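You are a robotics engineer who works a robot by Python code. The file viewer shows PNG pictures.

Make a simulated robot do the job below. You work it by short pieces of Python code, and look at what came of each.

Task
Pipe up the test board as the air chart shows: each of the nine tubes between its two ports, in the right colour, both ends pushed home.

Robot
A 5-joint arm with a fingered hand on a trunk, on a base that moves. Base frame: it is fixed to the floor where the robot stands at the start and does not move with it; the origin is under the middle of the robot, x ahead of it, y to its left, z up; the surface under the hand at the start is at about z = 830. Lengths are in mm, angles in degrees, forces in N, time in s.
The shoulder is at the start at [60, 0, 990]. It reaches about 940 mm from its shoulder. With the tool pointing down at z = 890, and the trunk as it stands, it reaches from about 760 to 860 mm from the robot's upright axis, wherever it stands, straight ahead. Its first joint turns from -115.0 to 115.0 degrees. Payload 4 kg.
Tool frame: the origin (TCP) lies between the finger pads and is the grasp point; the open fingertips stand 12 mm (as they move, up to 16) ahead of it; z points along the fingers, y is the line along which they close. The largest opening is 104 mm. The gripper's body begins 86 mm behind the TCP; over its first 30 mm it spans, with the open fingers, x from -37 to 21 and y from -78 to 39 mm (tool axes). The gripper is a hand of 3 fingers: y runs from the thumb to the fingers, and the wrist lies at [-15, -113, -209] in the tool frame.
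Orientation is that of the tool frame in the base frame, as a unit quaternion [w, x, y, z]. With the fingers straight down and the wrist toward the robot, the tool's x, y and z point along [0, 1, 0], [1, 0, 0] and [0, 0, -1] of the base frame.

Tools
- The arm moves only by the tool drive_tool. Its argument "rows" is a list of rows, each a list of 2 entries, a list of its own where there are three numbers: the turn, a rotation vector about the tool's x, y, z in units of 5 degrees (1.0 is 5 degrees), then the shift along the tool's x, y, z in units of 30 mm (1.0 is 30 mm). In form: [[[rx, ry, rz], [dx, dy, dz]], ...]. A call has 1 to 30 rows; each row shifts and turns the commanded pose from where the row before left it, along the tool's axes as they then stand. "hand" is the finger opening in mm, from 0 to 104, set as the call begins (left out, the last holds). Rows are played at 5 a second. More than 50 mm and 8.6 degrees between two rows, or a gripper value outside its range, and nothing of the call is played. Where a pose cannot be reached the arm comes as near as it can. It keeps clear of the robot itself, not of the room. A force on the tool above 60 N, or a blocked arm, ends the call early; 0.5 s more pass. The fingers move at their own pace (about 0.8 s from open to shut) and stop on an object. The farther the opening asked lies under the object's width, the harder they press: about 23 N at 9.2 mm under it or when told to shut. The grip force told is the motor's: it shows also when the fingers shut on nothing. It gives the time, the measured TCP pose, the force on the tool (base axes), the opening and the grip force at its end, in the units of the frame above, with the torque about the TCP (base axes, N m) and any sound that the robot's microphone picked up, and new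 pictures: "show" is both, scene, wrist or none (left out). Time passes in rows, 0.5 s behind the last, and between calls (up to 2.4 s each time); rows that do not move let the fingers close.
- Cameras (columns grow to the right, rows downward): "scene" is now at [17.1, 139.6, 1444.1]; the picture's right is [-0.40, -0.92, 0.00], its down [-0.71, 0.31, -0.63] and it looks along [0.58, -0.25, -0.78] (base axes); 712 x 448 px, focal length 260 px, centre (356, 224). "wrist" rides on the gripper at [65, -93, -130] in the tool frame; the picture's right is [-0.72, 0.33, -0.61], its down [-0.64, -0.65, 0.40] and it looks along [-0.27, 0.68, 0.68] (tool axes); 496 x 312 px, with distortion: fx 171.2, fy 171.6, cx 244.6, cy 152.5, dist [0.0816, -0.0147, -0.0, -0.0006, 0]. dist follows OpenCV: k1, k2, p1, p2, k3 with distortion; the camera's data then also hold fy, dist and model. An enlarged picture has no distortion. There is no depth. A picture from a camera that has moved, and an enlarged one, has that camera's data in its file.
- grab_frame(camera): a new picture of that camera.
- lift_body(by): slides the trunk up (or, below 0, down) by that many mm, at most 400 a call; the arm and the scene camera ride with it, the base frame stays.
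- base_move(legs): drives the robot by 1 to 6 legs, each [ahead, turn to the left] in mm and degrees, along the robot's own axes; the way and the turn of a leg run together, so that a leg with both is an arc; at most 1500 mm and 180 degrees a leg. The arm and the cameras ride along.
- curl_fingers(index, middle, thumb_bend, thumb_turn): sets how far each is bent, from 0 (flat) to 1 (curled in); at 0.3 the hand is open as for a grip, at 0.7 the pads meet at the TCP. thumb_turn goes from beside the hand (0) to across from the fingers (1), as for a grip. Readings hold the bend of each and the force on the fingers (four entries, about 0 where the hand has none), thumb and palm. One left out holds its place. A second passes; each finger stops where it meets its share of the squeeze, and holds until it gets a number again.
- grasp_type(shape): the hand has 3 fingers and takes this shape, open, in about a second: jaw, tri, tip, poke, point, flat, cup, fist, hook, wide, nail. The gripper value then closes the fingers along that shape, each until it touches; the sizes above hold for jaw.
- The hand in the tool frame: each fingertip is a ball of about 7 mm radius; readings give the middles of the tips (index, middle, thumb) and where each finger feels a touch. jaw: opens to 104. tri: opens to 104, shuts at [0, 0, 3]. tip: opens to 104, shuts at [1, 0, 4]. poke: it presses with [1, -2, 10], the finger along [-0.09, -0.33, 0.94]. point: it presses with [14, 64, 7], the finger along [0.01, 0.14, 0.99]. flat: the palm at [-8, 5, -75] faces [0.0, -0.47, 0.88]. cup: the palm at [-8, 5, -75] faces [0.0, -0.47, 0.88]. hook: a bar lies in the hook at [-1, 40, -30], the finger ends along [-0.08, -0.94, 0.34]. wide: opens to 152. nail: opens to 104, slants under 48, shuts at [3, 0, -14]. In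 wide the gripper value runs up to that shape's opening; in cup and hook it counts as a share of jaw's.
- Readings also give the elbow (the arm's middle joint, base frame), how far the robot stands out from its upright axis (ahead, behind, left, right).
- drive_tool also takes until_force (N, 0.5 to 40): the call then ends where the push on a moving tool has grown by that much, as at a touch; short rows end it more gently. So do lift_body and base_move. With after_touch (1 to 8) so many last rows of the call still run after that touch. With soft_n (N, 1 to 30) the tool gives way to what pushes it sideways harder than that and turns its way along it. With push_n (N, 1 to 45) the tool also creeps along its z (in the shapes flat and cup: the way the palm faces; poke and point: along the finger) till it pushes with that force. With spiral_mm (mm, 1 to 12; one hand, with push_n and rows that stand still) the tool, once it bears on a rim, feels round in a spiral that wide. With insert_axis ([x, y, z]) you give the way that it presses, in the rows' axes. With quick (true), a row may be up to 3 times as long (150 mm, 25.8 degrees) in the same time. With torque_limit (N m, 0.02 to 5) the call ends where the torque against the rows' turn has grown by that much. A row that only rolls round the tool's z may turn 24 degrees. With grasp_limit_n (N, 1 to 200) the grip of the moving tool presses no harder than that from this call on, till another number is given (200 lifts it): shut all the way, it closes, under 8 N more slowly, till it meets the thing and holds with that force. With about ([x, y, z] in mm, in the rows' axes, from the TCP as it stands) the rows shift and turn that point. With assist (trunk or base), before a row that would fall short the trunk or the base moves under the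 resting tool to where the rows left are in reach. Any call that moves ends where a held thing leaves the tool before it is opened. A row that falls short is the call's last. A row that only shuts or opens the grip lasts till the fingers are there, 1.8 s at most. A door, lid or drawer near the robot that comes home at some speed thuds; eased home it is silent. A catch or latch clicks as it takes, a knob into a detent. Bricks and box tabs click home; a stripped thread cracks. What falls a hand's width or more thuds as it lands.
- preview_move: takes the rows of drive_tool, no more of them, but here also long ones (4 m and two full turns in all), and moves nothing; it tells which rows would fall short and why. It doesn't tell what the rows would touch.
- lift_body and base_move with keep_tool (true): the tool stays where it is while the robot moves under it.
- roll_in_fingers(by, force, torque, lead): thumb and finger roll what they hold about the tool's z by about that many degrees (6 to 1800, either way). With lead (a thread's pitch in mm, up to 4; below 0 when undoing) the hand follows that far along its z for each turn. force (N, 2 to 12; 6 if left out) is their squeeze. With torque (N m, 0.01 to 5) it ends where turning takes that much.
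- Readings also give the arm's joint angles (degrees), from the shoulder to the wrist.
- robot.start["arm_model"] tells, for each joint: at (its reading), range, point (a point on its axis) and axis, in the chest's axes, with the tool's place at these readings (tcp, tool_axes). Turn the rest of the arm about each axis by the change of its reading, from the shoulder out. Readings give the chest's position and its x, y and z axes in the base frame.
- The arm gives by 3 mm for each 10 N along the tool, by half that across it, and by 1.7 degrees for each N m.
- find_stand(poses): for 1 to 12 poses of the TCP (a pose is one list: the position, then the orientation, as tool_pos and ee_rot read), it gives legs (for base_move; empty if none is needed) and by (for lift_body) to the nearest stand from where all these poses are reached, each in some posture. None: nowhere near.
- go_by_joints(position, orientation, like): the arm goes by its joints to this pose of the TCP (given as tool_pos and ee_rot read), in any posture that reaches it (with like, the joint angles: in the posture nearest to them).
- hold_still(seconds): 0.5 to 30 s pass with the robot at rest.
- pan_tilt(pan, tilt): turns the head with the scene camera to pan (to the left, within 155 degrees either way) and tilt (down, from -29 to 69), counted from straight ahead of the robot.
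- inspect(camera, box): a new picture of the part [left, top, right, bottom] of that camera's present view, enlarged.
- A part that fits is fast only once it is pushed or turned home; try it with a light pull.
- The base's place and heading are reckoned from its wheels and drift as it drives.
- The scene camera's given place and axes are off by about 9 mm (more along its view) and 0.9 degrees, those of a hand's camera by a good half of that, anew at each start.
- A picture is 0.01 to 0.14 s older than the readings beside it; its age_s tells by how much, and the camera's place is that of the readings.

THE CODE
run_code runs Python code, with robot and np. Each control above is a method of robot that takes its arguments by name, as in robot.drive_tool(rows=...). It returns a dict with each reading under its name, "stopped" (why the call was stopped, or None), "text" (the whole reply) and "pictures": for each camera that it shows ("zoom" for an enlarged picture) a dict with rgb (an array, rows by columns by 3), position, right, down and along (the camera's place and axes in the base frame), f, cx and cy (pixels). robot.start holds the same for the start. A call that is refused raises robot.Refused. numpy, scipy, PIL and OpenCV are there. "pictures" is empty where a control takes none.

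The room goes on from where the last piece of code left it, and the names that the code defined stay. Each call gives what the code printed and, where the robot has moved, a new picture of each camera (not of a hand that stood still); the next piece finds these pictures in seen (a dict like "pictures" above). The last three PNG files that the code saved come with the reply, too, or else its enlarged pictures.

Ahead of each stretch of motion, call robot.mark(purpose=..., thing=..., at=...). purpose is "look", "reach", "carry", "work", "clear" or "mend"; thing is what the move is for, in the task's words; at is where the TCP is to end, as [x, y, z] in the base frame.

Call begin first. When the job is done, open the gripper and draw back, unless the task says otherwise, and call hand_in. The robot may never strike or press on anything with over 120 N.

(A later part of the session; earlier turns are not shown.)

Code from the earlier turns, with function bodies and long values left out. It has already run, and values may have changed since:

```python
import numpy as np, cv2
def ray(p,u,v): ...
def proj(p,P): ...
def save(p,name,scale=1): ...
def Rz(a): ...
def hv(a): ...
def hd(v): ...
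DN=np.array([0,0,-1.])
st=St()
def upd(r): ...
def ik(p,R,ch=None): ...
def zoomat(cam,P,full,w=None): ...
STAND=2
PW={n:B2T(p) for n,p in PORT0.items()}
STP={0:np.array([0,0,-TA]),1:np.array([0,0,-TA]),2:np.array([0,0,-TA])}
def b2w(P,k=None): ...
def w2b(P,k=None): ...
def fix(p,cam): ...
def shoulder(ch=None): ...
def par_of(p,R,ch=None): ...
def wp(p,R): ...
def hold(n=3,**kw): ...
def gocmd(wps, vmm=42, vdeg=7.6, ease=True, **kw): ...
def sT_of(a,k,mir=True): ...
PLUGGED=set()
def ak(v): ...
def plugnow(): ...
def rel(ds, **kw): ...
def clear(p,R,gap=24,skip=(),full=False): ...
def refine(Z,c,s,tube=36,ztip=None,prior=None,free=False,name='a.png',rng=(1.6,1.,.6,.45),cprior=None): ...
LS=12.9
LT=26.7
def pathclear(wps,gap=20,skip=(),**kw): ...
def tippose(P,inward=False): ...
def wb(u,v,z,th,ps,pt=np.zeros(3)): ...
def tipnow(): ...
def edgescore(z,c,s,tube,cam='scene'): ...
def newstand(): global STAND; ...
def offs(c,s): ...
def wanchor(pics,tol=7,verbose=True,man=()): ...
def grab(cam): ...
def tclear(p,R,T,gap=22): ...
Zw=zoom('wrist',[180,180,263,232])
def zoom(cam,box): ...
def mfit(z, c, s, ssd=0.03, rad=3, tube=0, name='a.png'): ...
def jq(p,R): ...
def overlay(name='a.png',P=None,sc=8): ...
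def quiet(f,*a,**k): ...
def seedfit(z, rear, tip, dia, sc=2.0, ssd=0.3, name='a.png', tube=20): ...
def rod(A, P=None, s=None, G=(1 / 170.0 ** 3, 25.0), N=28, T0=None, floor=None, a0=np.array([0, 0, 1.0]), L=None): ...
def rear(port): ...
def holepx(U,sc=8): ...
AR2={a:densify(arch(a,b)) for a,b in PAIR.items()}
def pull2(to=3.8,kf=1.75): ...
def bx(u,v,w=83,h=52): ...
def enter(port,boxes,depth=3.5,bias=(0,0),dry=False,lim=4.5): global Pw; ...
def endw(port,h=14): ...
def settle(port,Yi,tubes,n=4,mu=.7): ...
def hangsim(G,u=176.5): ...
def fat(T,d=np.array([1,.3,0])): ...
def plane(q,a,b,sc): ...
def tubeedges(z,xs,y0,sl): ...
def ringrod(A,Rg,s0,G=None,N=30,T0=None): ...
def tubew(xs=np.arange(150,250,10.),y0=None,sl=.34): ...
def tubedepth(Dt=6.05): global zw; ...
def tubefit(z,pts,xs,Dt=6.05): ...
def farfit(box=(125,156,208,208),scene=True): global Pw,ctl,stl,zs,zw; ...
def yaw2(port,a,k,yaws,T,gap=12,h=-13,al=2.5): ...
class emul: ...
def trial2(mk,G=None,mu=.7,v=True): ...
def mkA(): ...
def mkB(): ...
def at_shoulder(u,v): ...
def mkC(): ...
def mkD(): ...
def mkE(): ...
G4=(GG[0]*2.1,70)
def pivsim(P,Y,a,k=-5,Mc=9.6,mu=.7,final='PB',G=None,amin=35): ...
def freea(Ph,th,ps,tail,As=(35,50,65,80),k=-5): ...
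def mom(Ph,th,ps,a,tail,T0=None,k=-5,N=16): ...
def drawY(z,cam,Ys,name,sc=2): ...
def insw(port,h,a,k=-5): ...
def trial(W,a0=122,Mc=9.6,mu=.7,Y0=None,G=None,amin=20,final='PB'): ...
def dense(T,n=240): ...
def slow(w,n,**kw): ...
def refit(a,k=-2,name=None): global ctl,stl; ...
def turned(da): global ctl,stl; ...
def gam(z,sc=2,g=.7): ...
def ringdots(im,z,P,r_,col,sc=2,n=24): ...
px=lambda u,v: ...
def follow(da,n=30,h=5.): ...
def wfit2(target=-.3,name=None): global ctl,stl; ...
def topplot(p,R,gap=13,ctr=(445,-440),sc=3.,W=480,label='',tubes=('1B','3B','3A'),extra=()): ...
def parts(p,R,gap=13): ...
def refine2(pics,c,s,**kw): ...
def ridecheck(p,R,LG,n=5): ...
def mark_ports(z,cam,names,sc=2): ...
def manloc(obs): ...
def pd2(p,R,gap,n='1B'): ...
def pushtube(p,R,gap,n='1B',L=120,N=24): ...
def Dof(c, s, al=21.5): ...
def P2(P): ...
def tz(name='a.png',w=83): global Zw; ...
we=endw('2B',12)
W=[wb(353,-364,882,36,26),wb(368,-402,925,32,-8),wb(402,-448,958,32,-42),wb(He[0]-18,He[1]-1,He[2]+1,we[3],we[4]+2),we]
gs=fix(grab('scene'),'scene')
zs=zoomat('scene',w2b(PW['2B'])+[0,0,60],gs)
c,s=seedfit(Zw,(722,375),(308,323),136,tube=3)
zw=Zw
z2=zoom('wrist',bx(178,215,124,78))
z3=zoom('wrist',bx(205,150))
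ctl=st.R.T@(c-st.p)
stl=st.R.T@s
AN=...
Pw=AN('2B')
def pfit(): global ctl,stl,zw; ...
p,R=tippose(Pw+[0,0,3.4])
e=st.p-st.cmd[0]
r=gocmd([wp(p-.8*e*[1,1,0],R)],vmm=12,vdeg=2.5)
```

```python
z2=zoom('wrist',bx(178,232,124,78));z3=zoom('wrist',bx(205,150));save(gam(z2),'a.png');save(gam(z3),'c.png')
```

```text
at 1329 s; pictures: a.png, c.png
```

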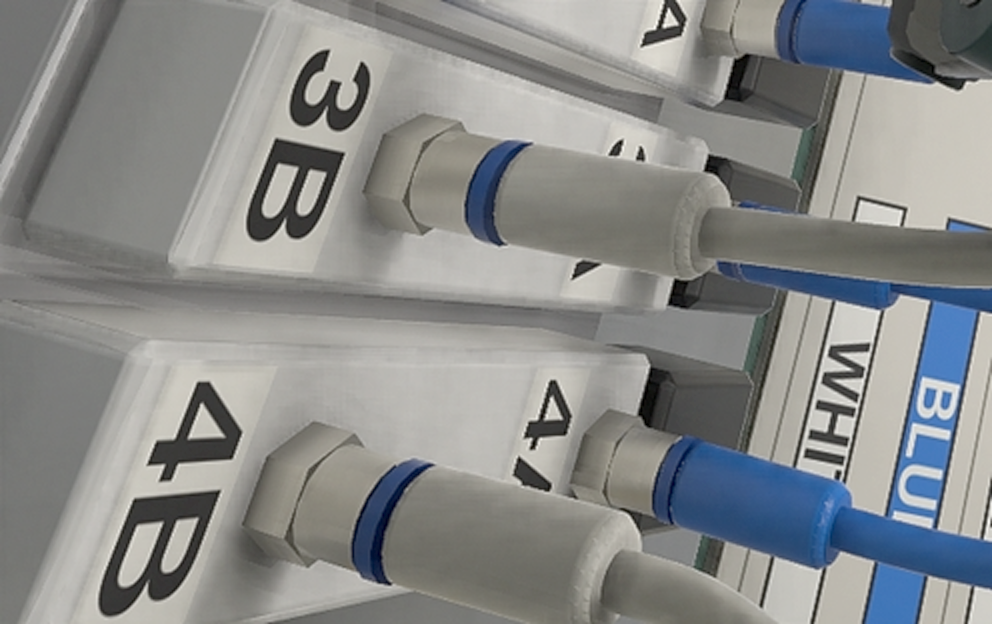

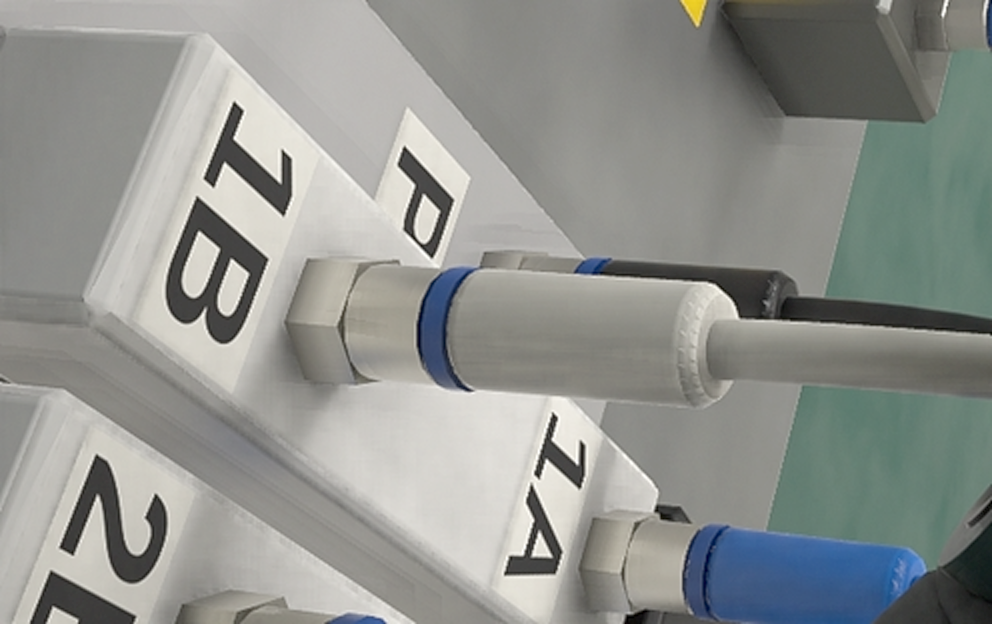

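```python
hp=holepx((381,381))
AN=wanchor([],man=[('2B',Zw,*hp),('2B',Zw,*hp),('1B',z3,*px(475,329.5)),('3B',z2,*px(520,194.5)),('4B',z2,*px(414,524)),('4A',z2,*px(688,482)),('1A',Zw,*px(641,214)),('2A',Zw,*px(567.5,494.5))]);Pw=AN('2B')
o_,d_=ray(fix(Zw,'wrist'),*hp);Pw=o_+d_*((Pw-o_)@d_);print(Pw-w2b(PW['2B']))
pfit();print(tipnow()-Pw)
robot.mark(purpose='work',thing='white tube: plug into 2B',at=(st.p+[0,0,-18]).tolist())
enter('2B',None,depth=3.2,lim=2.5)
```

```text
anchor [('2B', 0.02), ('2B', 0.02), ('1B', 0.16), ('3B', 0.19), ('4B', 0.08), ('4A', 0.19), ('1A', 0.23), ('2A', 0.14)] [ 1.42 -0.34 -0.1  -0.05  0.22  0.18] sd [0.28 0.17 0.19]
[ 1.22 -0.41 -0.11]
cost 8 n [52] c [ 432.05 -463.83  930.76] hd -114 pitch -89 sd [0.92 0.16 0.42] [0.9 0.7] 
score 113
outward -0.1 along 22.2 toward index 0.0 skew 2 a,k [41. -5.]
[0.13 0.29 3.69]
tip-hole [0.13 0.29 3.69]
t 1331 None pos [ 431.  -459.5  948.6] F [-0.2, 0.1, 2.8] [0.29, -0.02, 2.3] fing [0.0, 0.1, 0.1, 0.0, 0.0, 0.0] []
px/mm x [21.  9.] y [ 12. -44.] z [39.  5.] hole at [666. 501.]
[ 0.14  2.05 -4.23]
no pinch [[1.1, 7.2, 5.4], [-0.4, -9.9, 4.1]] None [0.0, 0.1, 0.1, 0.0, 0.0, 0.0]
at 1331 s; pictures: scene, wrist, d.png, b.png, a.png
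```

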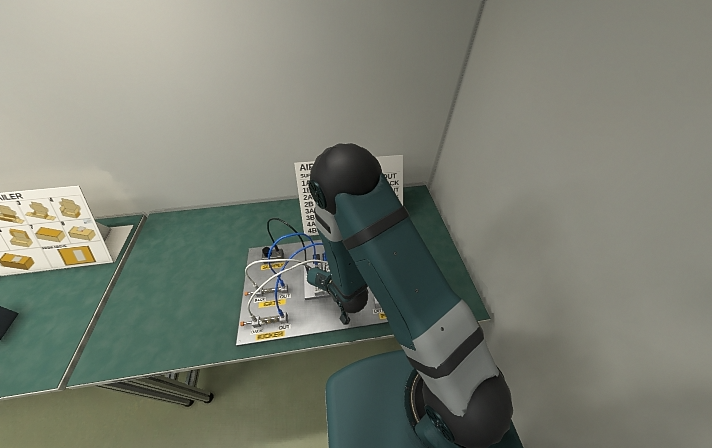

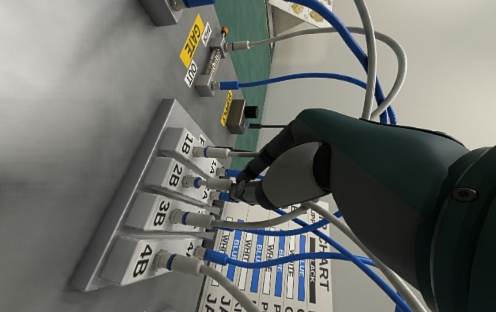

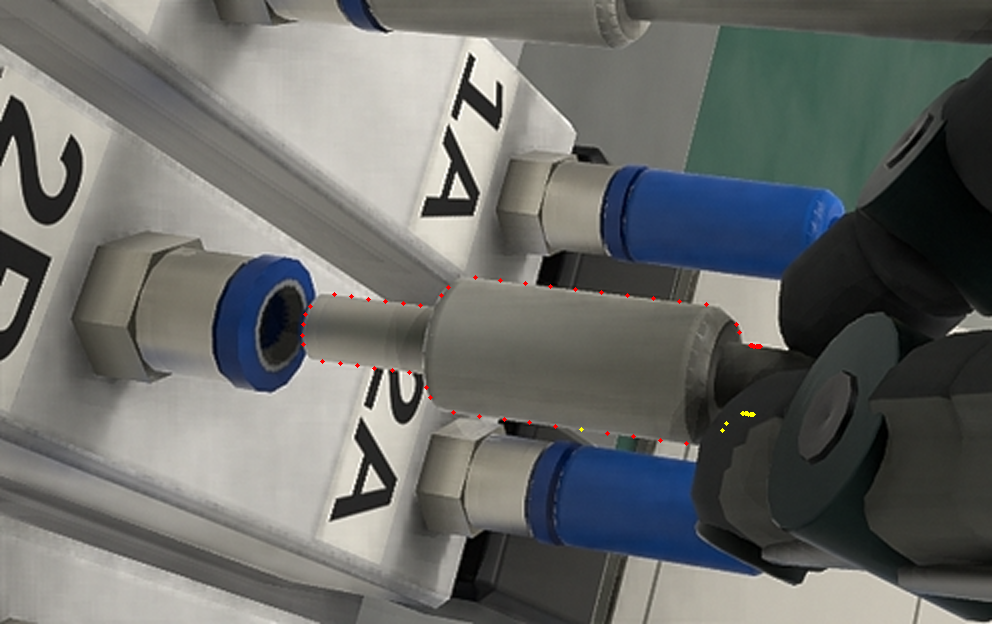

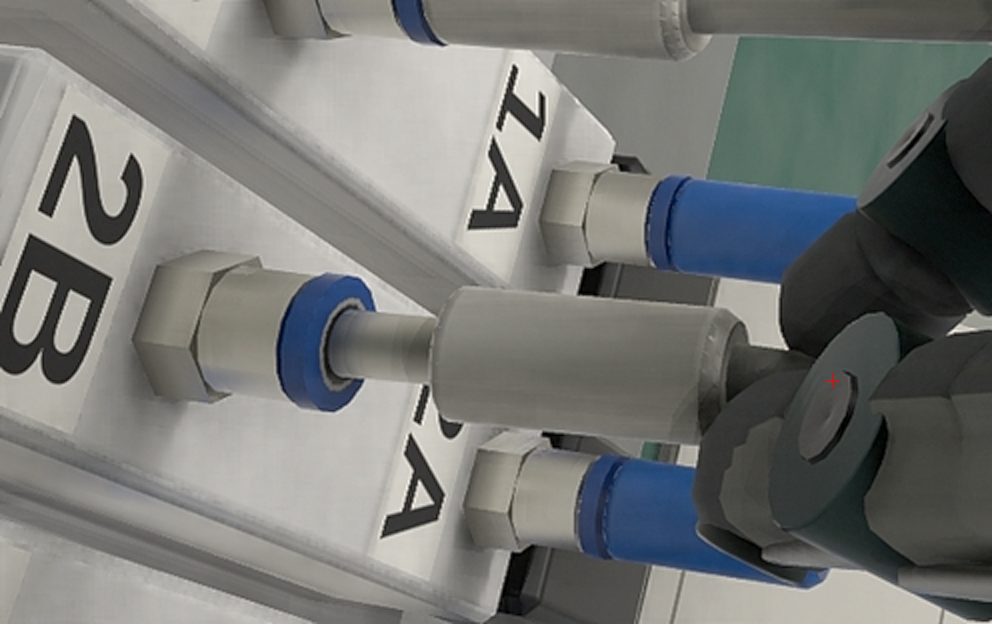

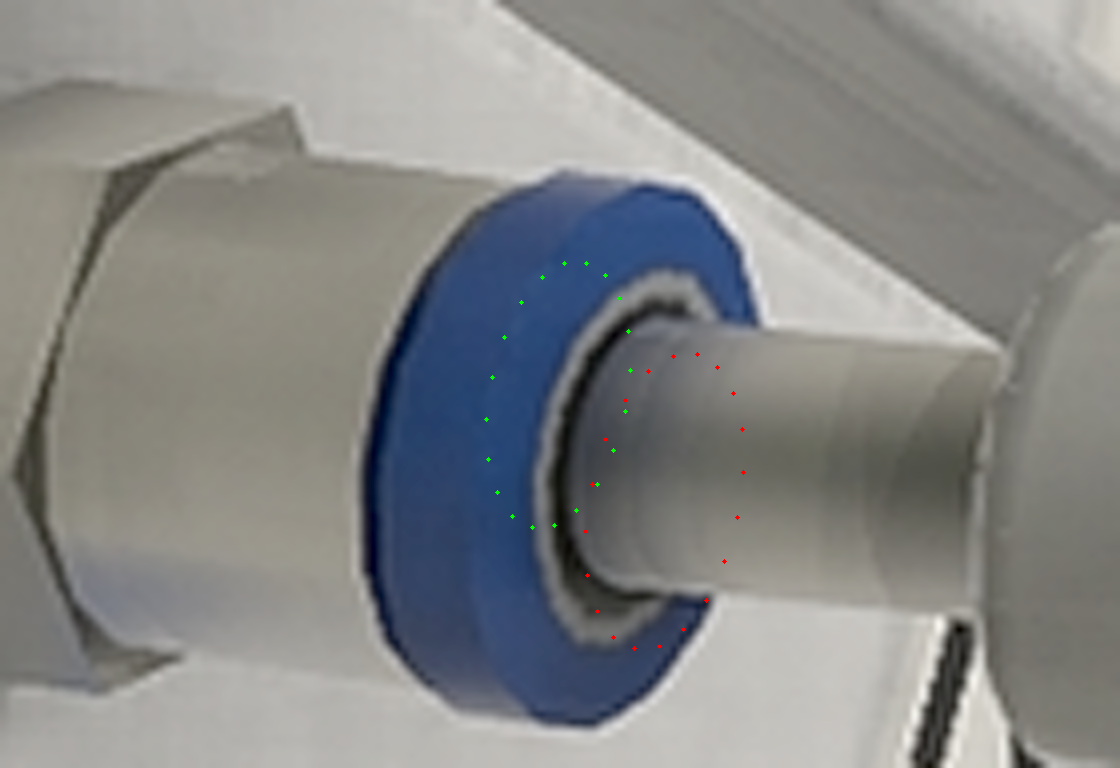

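```python
uy=st.R[:,1]*[1,1,0];uy/=np.linalg.norm(uy);er=hv(hd(st.p-shoulder()))
d=-.12*er-uy*.15+[0,0,-2]
r=rel([d+[0,-.6,0],d+[0,-.5,0],d,d]+[[0,0,0]]*3,grasp_limit_n=14);print(r['fingertips'],r['ft_torque']);tz('b.png')
```

```text
t 1333 None pos [ 431.2 -461.6  941.3] F [-0.2, -0.4, 7.5] [-0.33, -0.21, 7.37] fing [0.0, 0.0, 0.0, 0.0, 0.0, 0.0] []
[[1.7, 5.4, 5.5], [-8.9, -2.9, -57.8], [1.7, -11.6, 5.0]] [-0.02, -0.01, -0.01]
at 1333 s; pictures: scene, wrist, b.png
```

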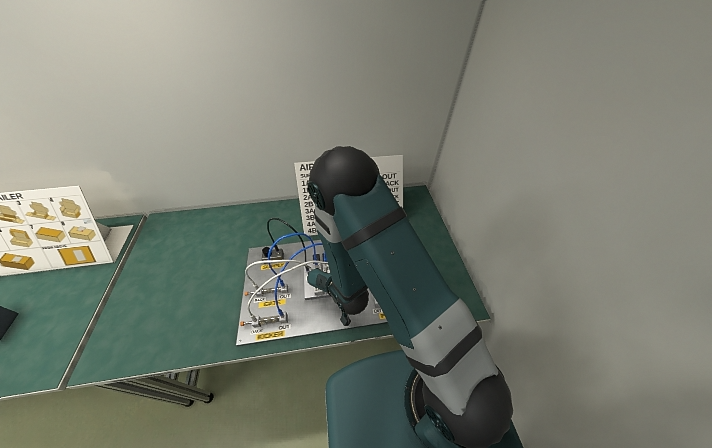

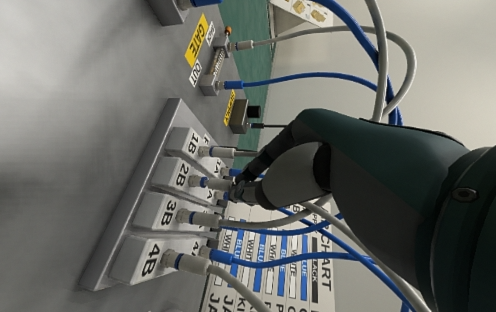

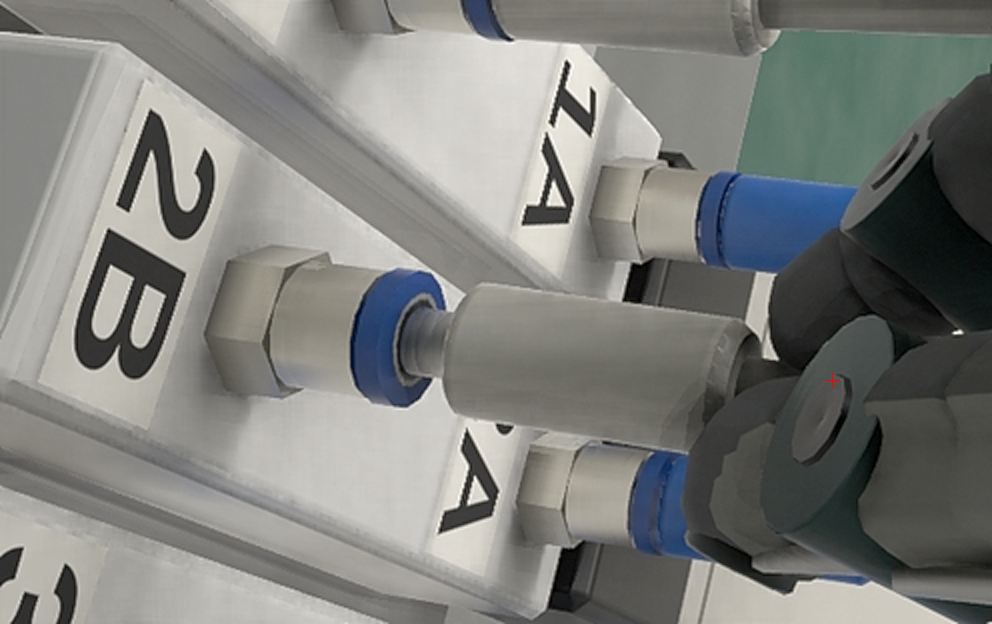

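```python
d=-.1*er+uy*.12+[0,0,-2]
r=rel([d]*4+[[0,0,0]]*3);print(r['fingertips'],r['ft_torque']);tz('b.png')
```

```text
t 1334 None pos [ 428.9 -460.7  934.9] F [-1.6, 1.0, 11.5] [-1.22, 0.22, 11.31] fing [0.0, 0.1, 0.1, 0.0, 0.0, 0.0] ['heard: snap']
[[0.9, 6.1, 3.7], [-8.5, -2.8, -55.5], [0.2, -10.3, 4.8]] [0.04, -0.07, -0.02]
at 1334 s; pictures: scene, wrist, b.png
```

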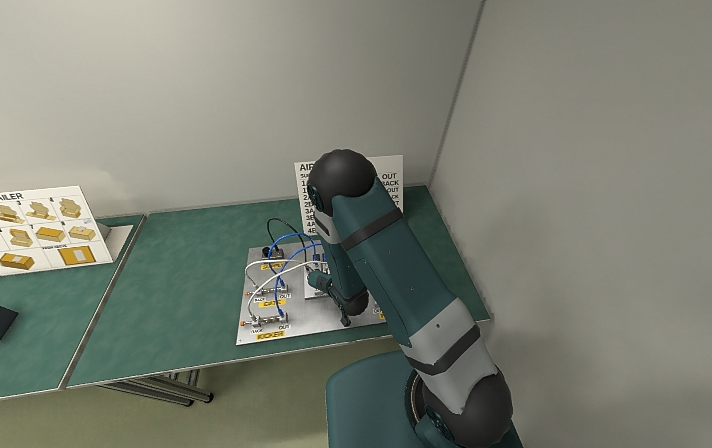

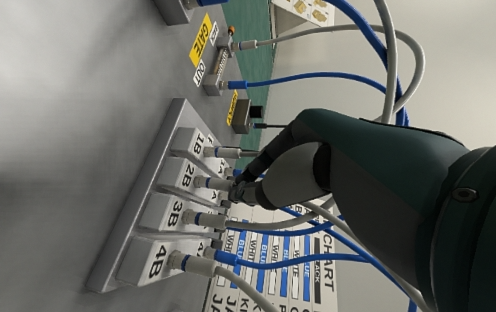

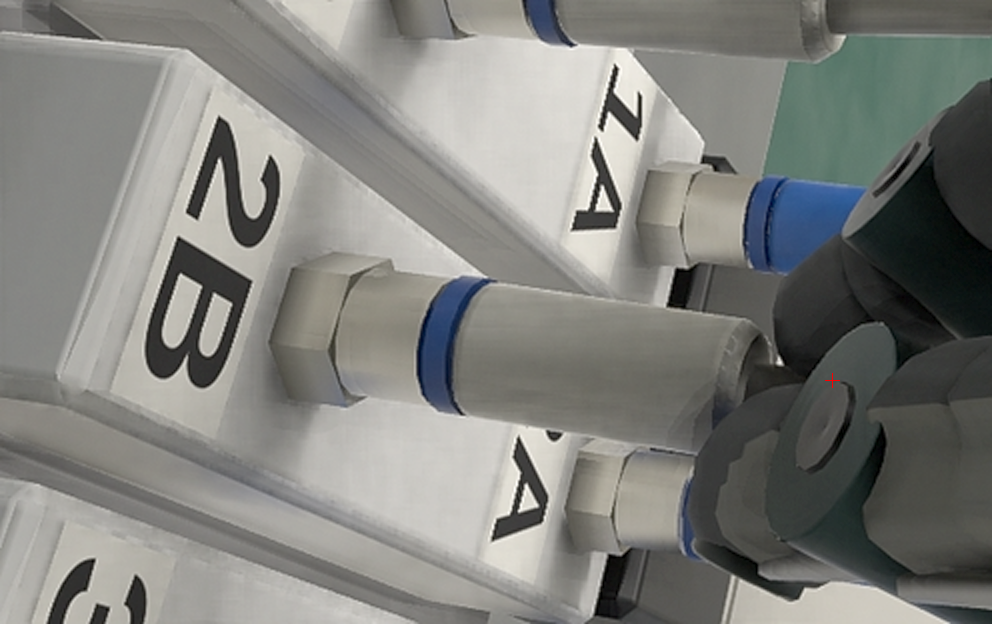

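```python
robot.mark(purpose='work',thing='white tube: light pull at 2B',at=(st.p+[0,0,5]).tolist())
print(pull2(to=3.2,kf=2.15),st.r['fingertips'])
```

```text
t 1336 None pos [ 428.9 -460.8  939.5] F [0.4, 0.9, 0.6] [0.17, -0.25, 0.5] fing [0.0, 0.0, 0.0, 0.0, 0.0, 0.0] []
t 1337 None pos [ 429.8 -461.   940.5] F [-0.5, -0.3, -1.0] [-1.35, 0.17, -1.18] fing [0.0, 0.0, 0.0, 0.0, 0.1, 0.0] []
-1.18 [[1.3, 5.7, 5.2], [-8.9, -3.4, -57.6], [-0.3, -9.4, 4.4]]
at 1337 s; pictures: scene, wrist, b.png
```

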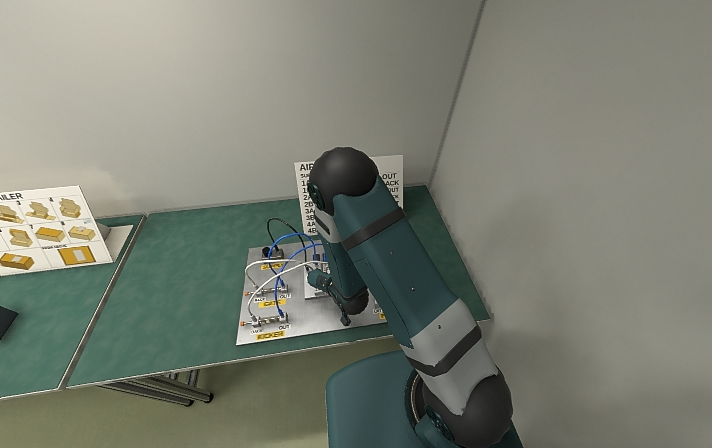

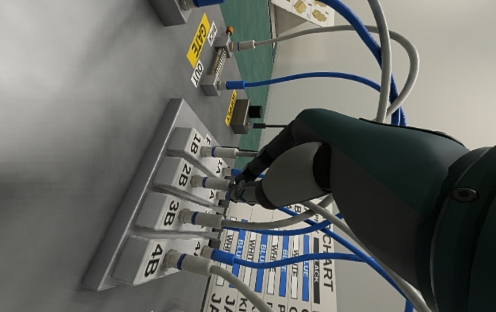

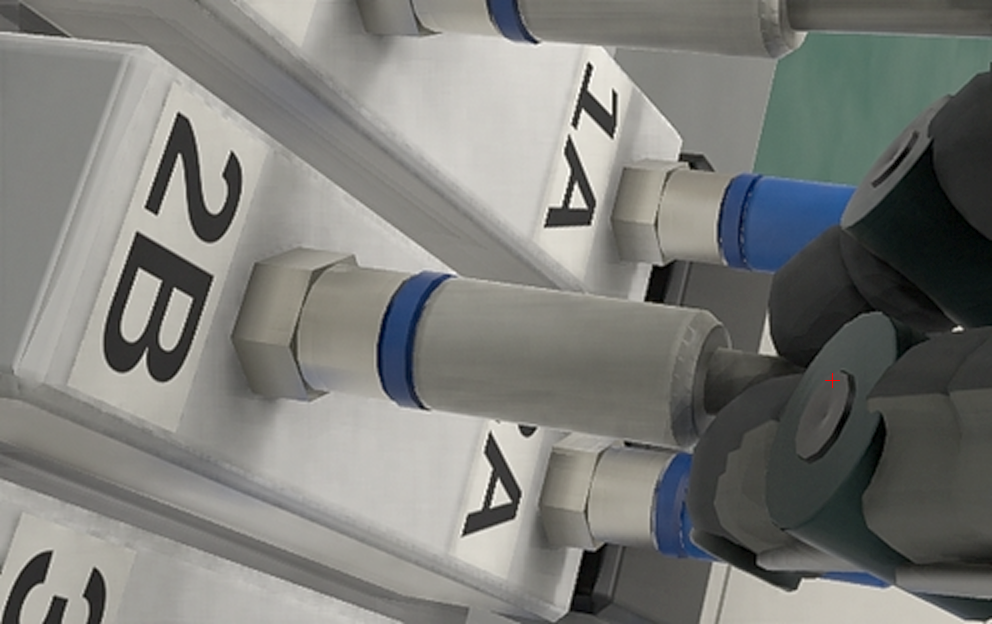

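```python
r=rel([[-.25,0,1.2]]*2+[[0,0,0]]*3);tz('b.png')
PLUGGED.add('2B');th,ps=par_of(st.p,st.R);H0=b2w(st.p);print(H0,th,ps,Rz(STP[STAND][2])@st.R[:,2],Rz(STP[STAND][2])@st.R[:,1])
Yn=dense(rod(rear('PB'),PW['2B']+[0,0,LS],DN,G=G4,N=30)[0])
W=[wb(H0[0]-17,H0[1]+4,H0[2]+2,th,ps),wb(H0[0]-50,H0[1]+4,H0[2]-4,th+1,ps+2),wb(345,-455,935,38,-42),wb(290,-440,940,44,-30)]
st.cmd=None;P=pathclear(W,12,skip=('2B',),vmm=24);print([[tclear(p,R,T,12)[0] for T in (AR2['1B'],AR2['3B'],Yn)] for p,R in P]);print([jq(*x)[1] for x in P])
```

```text
t 1338 None pos [ 430.1 -461.   940.9] F [-1.8, 0.1, -4.3] [-0.83, -0.64, -4.33] fing [0.1, 0.0, 0.0, 0.0, 0.1, 0.0] []
[ 454.44 -462.85  940.9 ] 34.1324980750442 -52.09268126778672 [ 0.62 -0.21 -0.75] [0.39 0.92 0.07]
n 9 all ok False qmin [-43.  46.   0. 140.   0. -74. -52.] qmax [-29.  51.   0. 155.   0. -66. -30.]
[10.5, 19.8, 37.8, 58.7, 74.1, 81.0, 82.4, 84.6, 86.6]
[[-1, 21, 6], [19, 36, 23], [40, 55, 43], [62, 74, 64], [83, 90, 86], [105, 104, 108], [125, 116, 130], [139, 124, 146], [145, 128, 153]]
[[-29, 50, 140, -66, -52], [-31, 50, 143, -69, -51], [-32, 51, 145, -71, -50], [-34, 51, 148, -73, -47], [-36, 51, 150, -74, -44], [-38, 51, 152, -74, -40], [-40, 49, 154, -72, -36], [-42, 47, 155, -69, -32], [-43, 46, 155, -67, -30]]
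at 1338 s; pictures: scene, wrist, b.png
```

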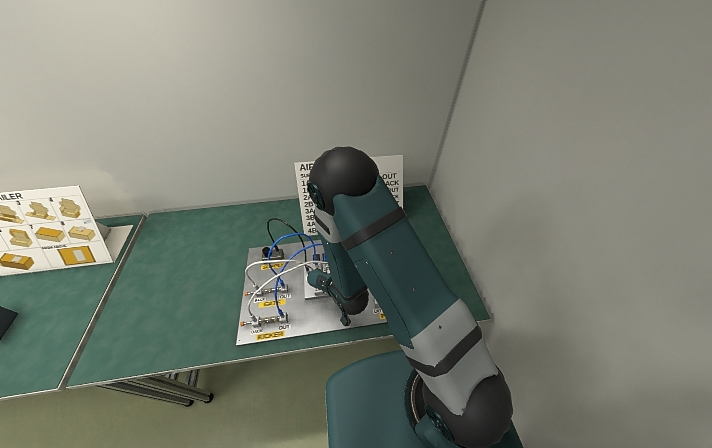

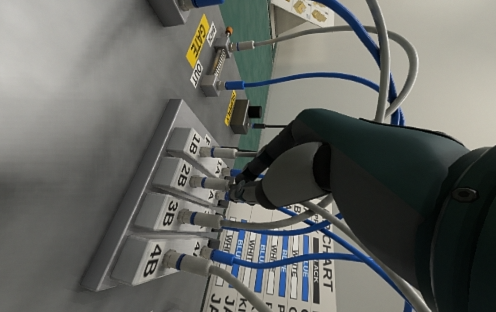

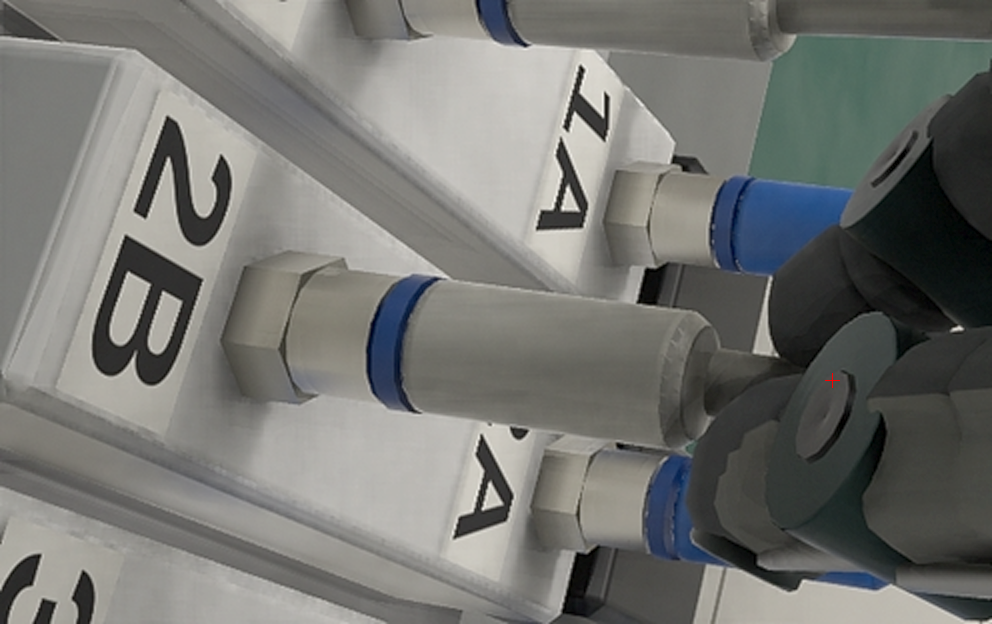

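```python
W=[wb(H0[0]-17,H0[1]+3,H0[2]+1,th,ps),wb(H0[0]-58,H0[1]+8,H0[2]-5,th+2,ps+2)]
st.cmd=None;P=pathclear(W,12,skip=('2B',),vmm=20)
if all(ik(*x)[2] for x in P):
    robot.mark(purpose='clear',thing='white tube at 2B',at=w2b(np.array([176,-455,936.])).tolist())
    rel([[0,-.8,-2],[0,0,0]],hand=11,grasp_limit_n=11);r=gocmd(W,vmm=20)
    z1=zoom('wrist',bx(215,165,124,78));save(gam(z1),'a.png');print(r['wrist_force'],r['finger forces'])
```

```text
n 5 all ok True qmin [-33.  50.   0. 140.   0. -69. -52.] qmax [-29.  51.   0. 145.   0. -66. -50.]
[9.5, 14.6, 25.3, 35.5, 40.4]
t 1339 None pos [ 429.  -462.6  940.9] F [0.2, -0.4, -1.1] None fing [0.1, 0.0, 0.0, 0.0, 0.0, 0.0] []
t 1341 stop None pos [ 369.8 -449.7  935.8] err [-2.88 -0.12 -0.1 ] rot err 0.1 F [0.3, 0.7, 0.3] gap 12.6 grip 0.0
[0.3, 0.7, 0.3] [0.1, 0.0, 0.0, 0.1, 0.0, 0.0]
at 1341 s; pictures: scene, wrist, a.png
```

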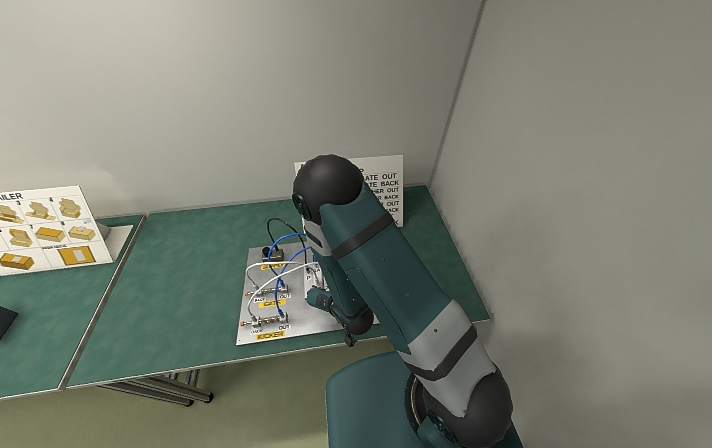

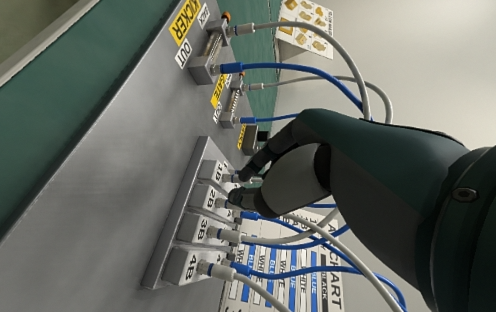

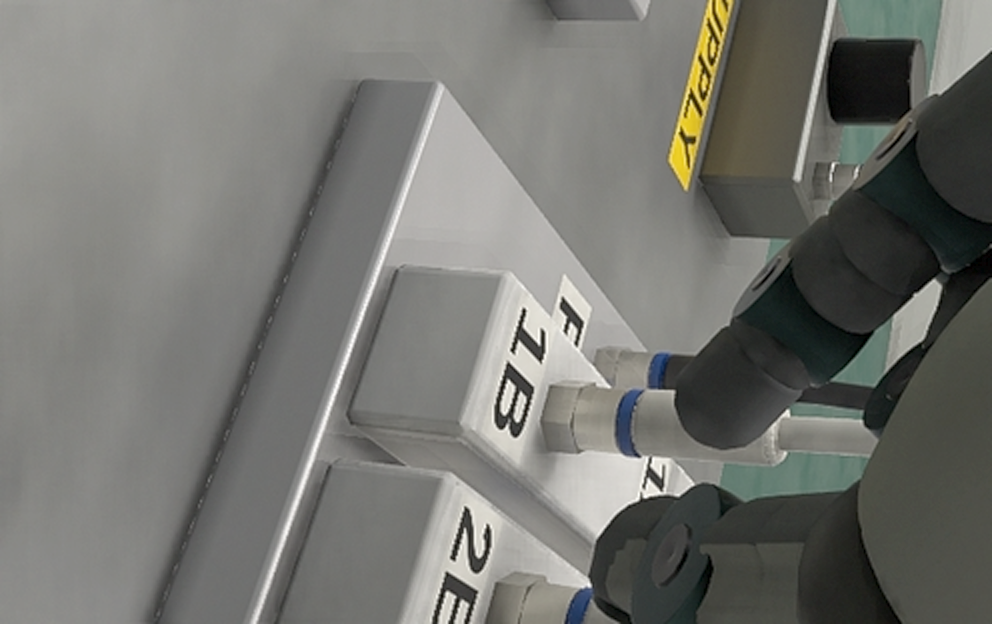

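```python
def sheet(cam,names,name,w=None,half=(110,70),cols=4,sc=1.6):
    g=fix(grab(cam),cam);ims=[]
    for n in names:
        P=w2b(PW[n])+[0,0,4];u=proj(g,P);H_,W_=g['rgb'].shape[:2]
        if not(0<u[0]<W_ and 0<u[1]<H_): im=np.zeros((2*half[1],2*half[0],3),np.uint8)
        else:
            z=zoomat(cam,P,g);q=fix(z,cam);u=np.array(proj(q,P));k=q['f']/((P-q['position'])@q['along'])/3.6
            M=np.array([[k,0,u[0]-half[0]*k],[0,k,u[1]-half[1]*k]]);im=cv2.warpAffine(z['rgb'],M,(2*half[0],2*half[1]),flags=cv2.INTER_CUBIC|cv2.WARP_INVERSE_MAP)
        im=cv2.resize((255*(im/255.)**.8).astype(np.uint8),None,fx=sc,fy=sc,interpolation=cv2.INTER_CUBIC);cv2.putText(im,n,(4,22),0,.8,(255,0,0),2);ims.append(im)
    while len(ims)%cols: ims.append(np.zeros_like(ims[0]))
    save(np.vstack([np.hstack(ims[i:i+cols]) for i in range(0,len(ims),cols)]),name)
print(list(PW));sheet('wrist',['KB','KO','GB','GO','P','1B','2B','3B','4B','2A','3A','4A'],'a.png')
robot.mark(purpose='clear',thing='test board',at=w2b(np.array([140,-455,936.])).tolist())
r=upd(robot.base_move(legs=[[-255,0]]));print(r['stopped'],[l for l in r['text'].split('\n') if 'heard' in l],b2w(st.p));newstand()
```

```text
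['P', '1A', '2A', '3A', '4A', '1B', '2B', '3B', '4B', 'GO', 'SUP', 'GB', 'KO', 'KB', 'JO', 'JB', 'PO', 'PB']
None [] [ 146.57 -457.28  937.2 ]
at 1343 s; pictures: scene, wrist, a.png
```

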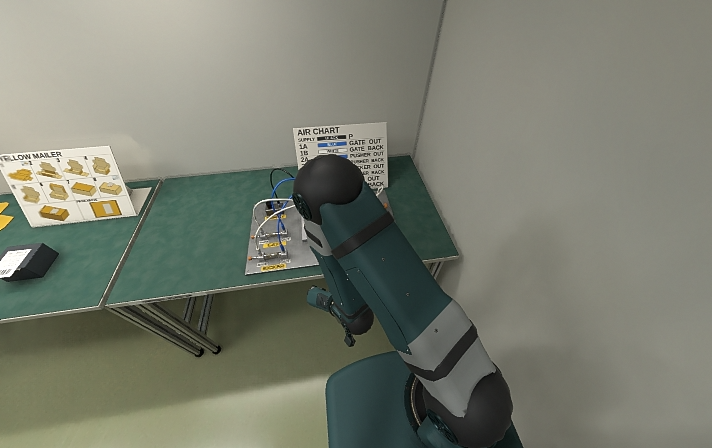

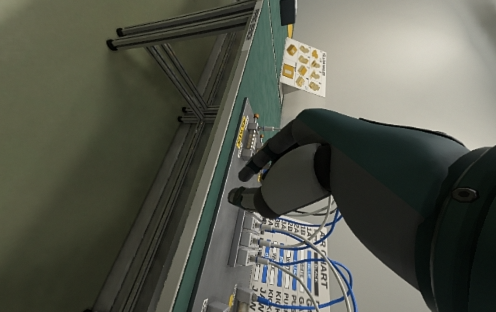

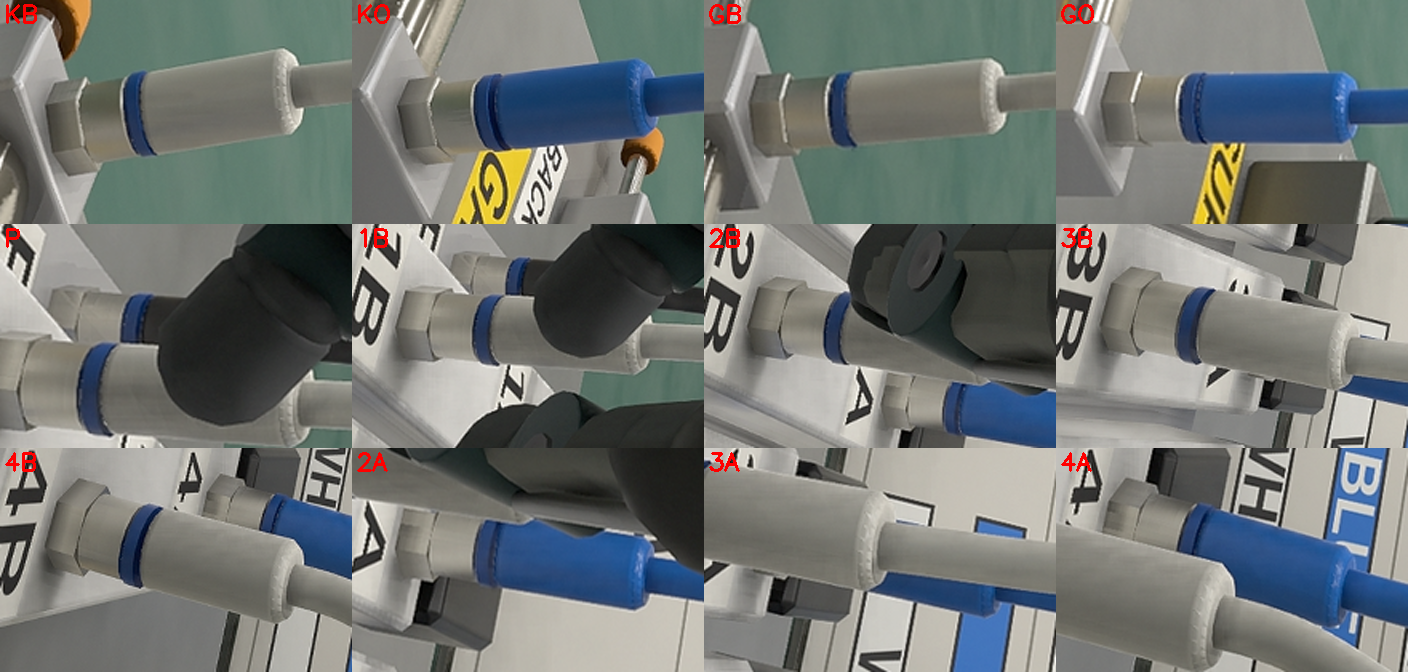

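```python
W=[wb(170,-640,940,38,-45),wb(160,-790,940,40,-40)]
P=pathclear(W,80)
robot.mark(purpose='clear',thing='test board',at=W[-1][:3].tolist())
if all(ik(*x)[2] for x in P): r=gocmd(W,vmm=45,hand=80);print(r['finger_gap'],r['wrist_force'])
zs=zoom('scene',[235,115,415,290]);save(zs,'a.png',3 if zs['rgb'].shape[1]<500 else 2)
```

```text
n 10 all ok False qmin [-30.  47.   0. 146.   0. -72. -50.] qmax [ 19.  51.   0. 149.   0. -63. -40.]
[133.4, 126.9, 122.0, 118.3, 115.4, 113.4, 113.0, 113.8, 115.2, 116.0]
at 1343 s; pictures: a.png
```

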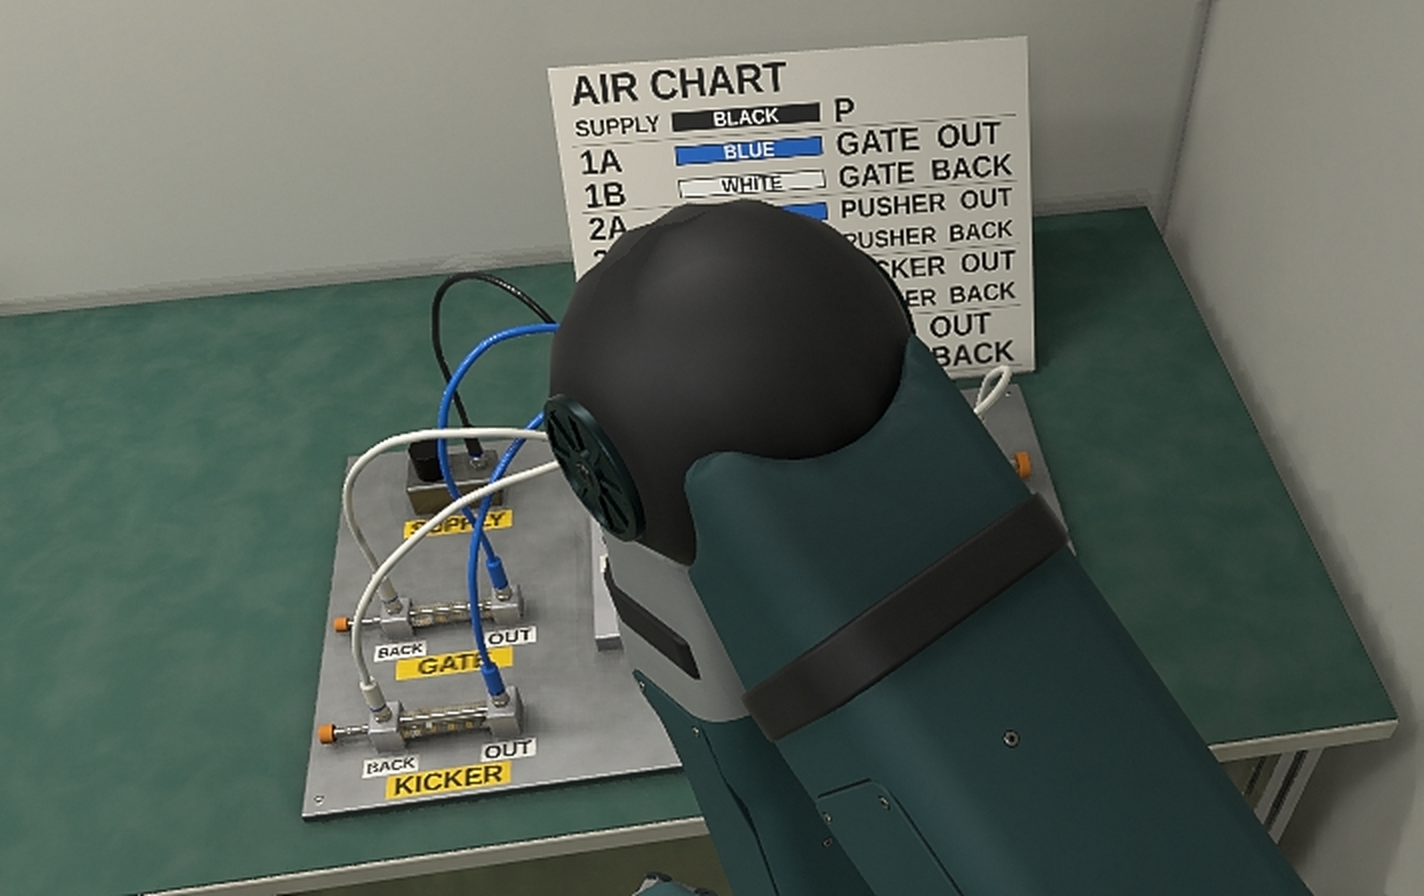

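```python
W=[wb(198,-640,936,37,-45),wb(182,-790,936,38,-40)]
P=pathclear(W,80)
if all(ik(*x)[2] for x in P): r=gocmd(W,vmm=45,hand=80);print(r['finger_gap'],r['wrist_force'])
zs=zoom('scene',[215,115,465,285]);save(zs,'a.png',2)
```

```text
n 10 all ok True qmin [-30.  49.   0. 144.   0. -70. -50.] qmax [ 18.  51.   0. 145.   0. -64. -40.]
[129.6, 117.6, 109.3, 104.3, 101.7, 100.7, 100.8, 101.9, 103.5, 104.6]
t 1345 stop None pos [ 140.3 -771.2  935.2] err [ 1.54  0.23 -0.8 ] rot err 0.3 F [0.2, -0.3, -0.2] gap 81.4 grip 0.1
81.4 [0.2, -0.3, -0.2]
at 1345 s; pictures: scene, wrist, a.png
```

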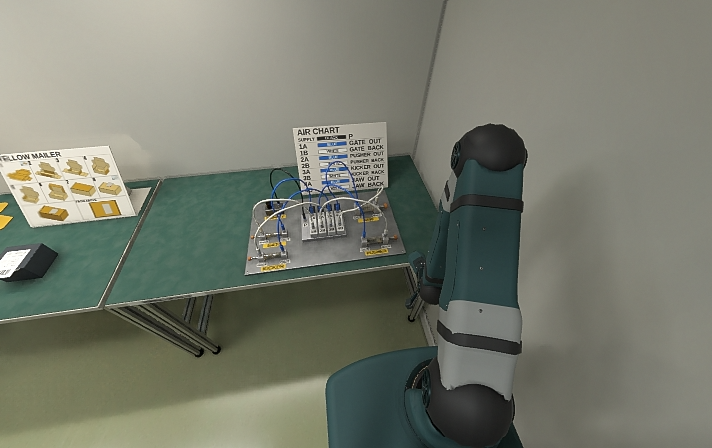

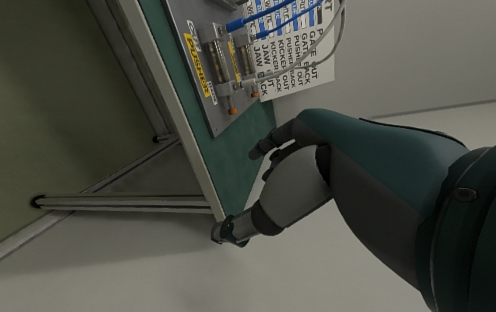

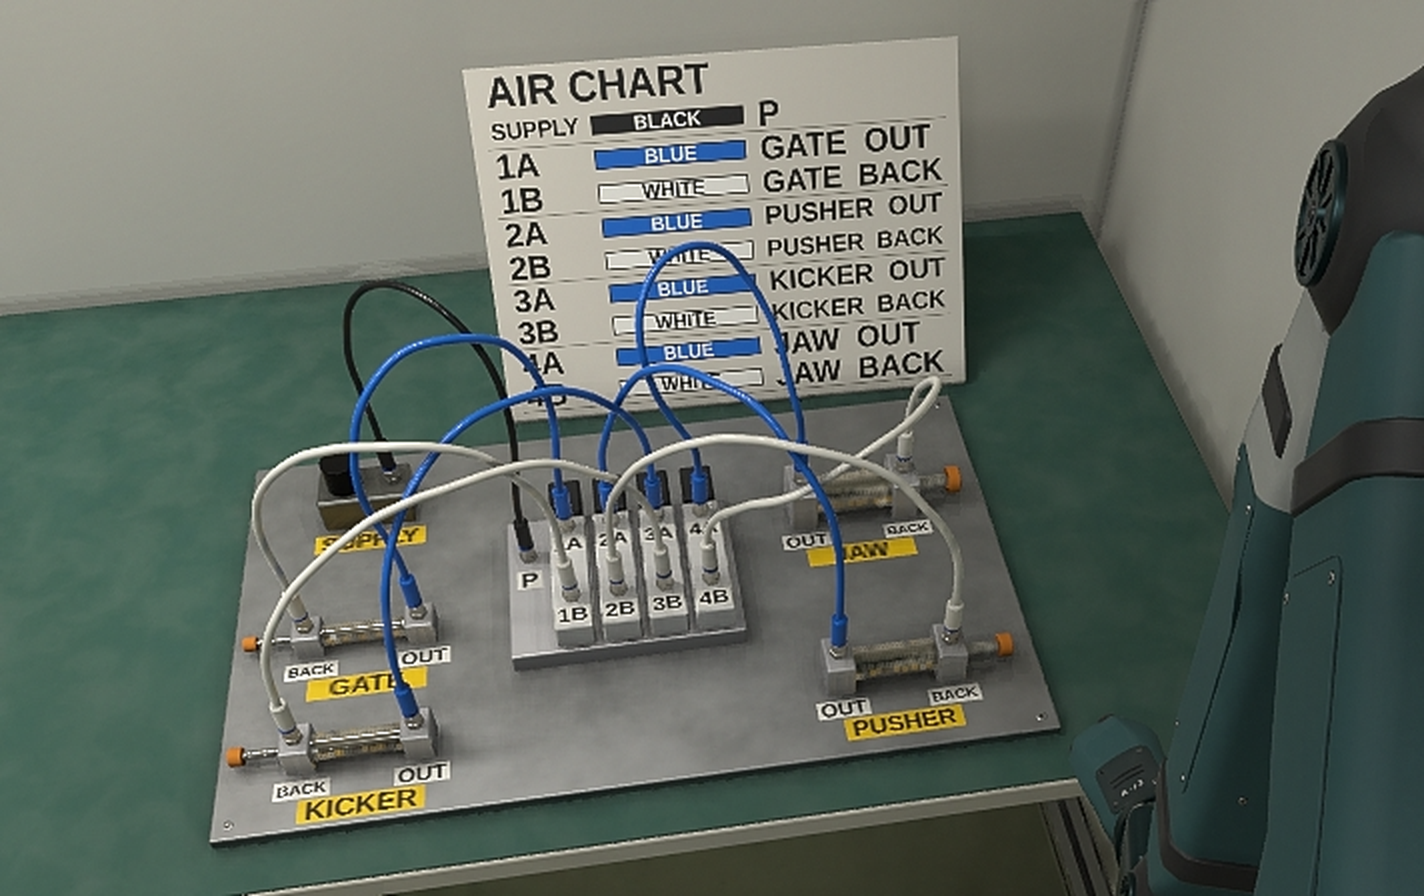

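```python
za=zoom('wrist',[205,10,288,62]);zb=zoom('wrist',[215,55,298,107]);save(np.vstack([gam(za,2),gam(zb,2)]),'a.png')
zs=zoom('scene',[265,180,384,255]);save(gam(zs,2,.8),'b.png')
zs2=zoom('scene',[296,192,356,230]);save(gam(zs2,2,.8),'c.png')
```

```text
at 1345 s; pictures: a.png, b.png, c.png
```

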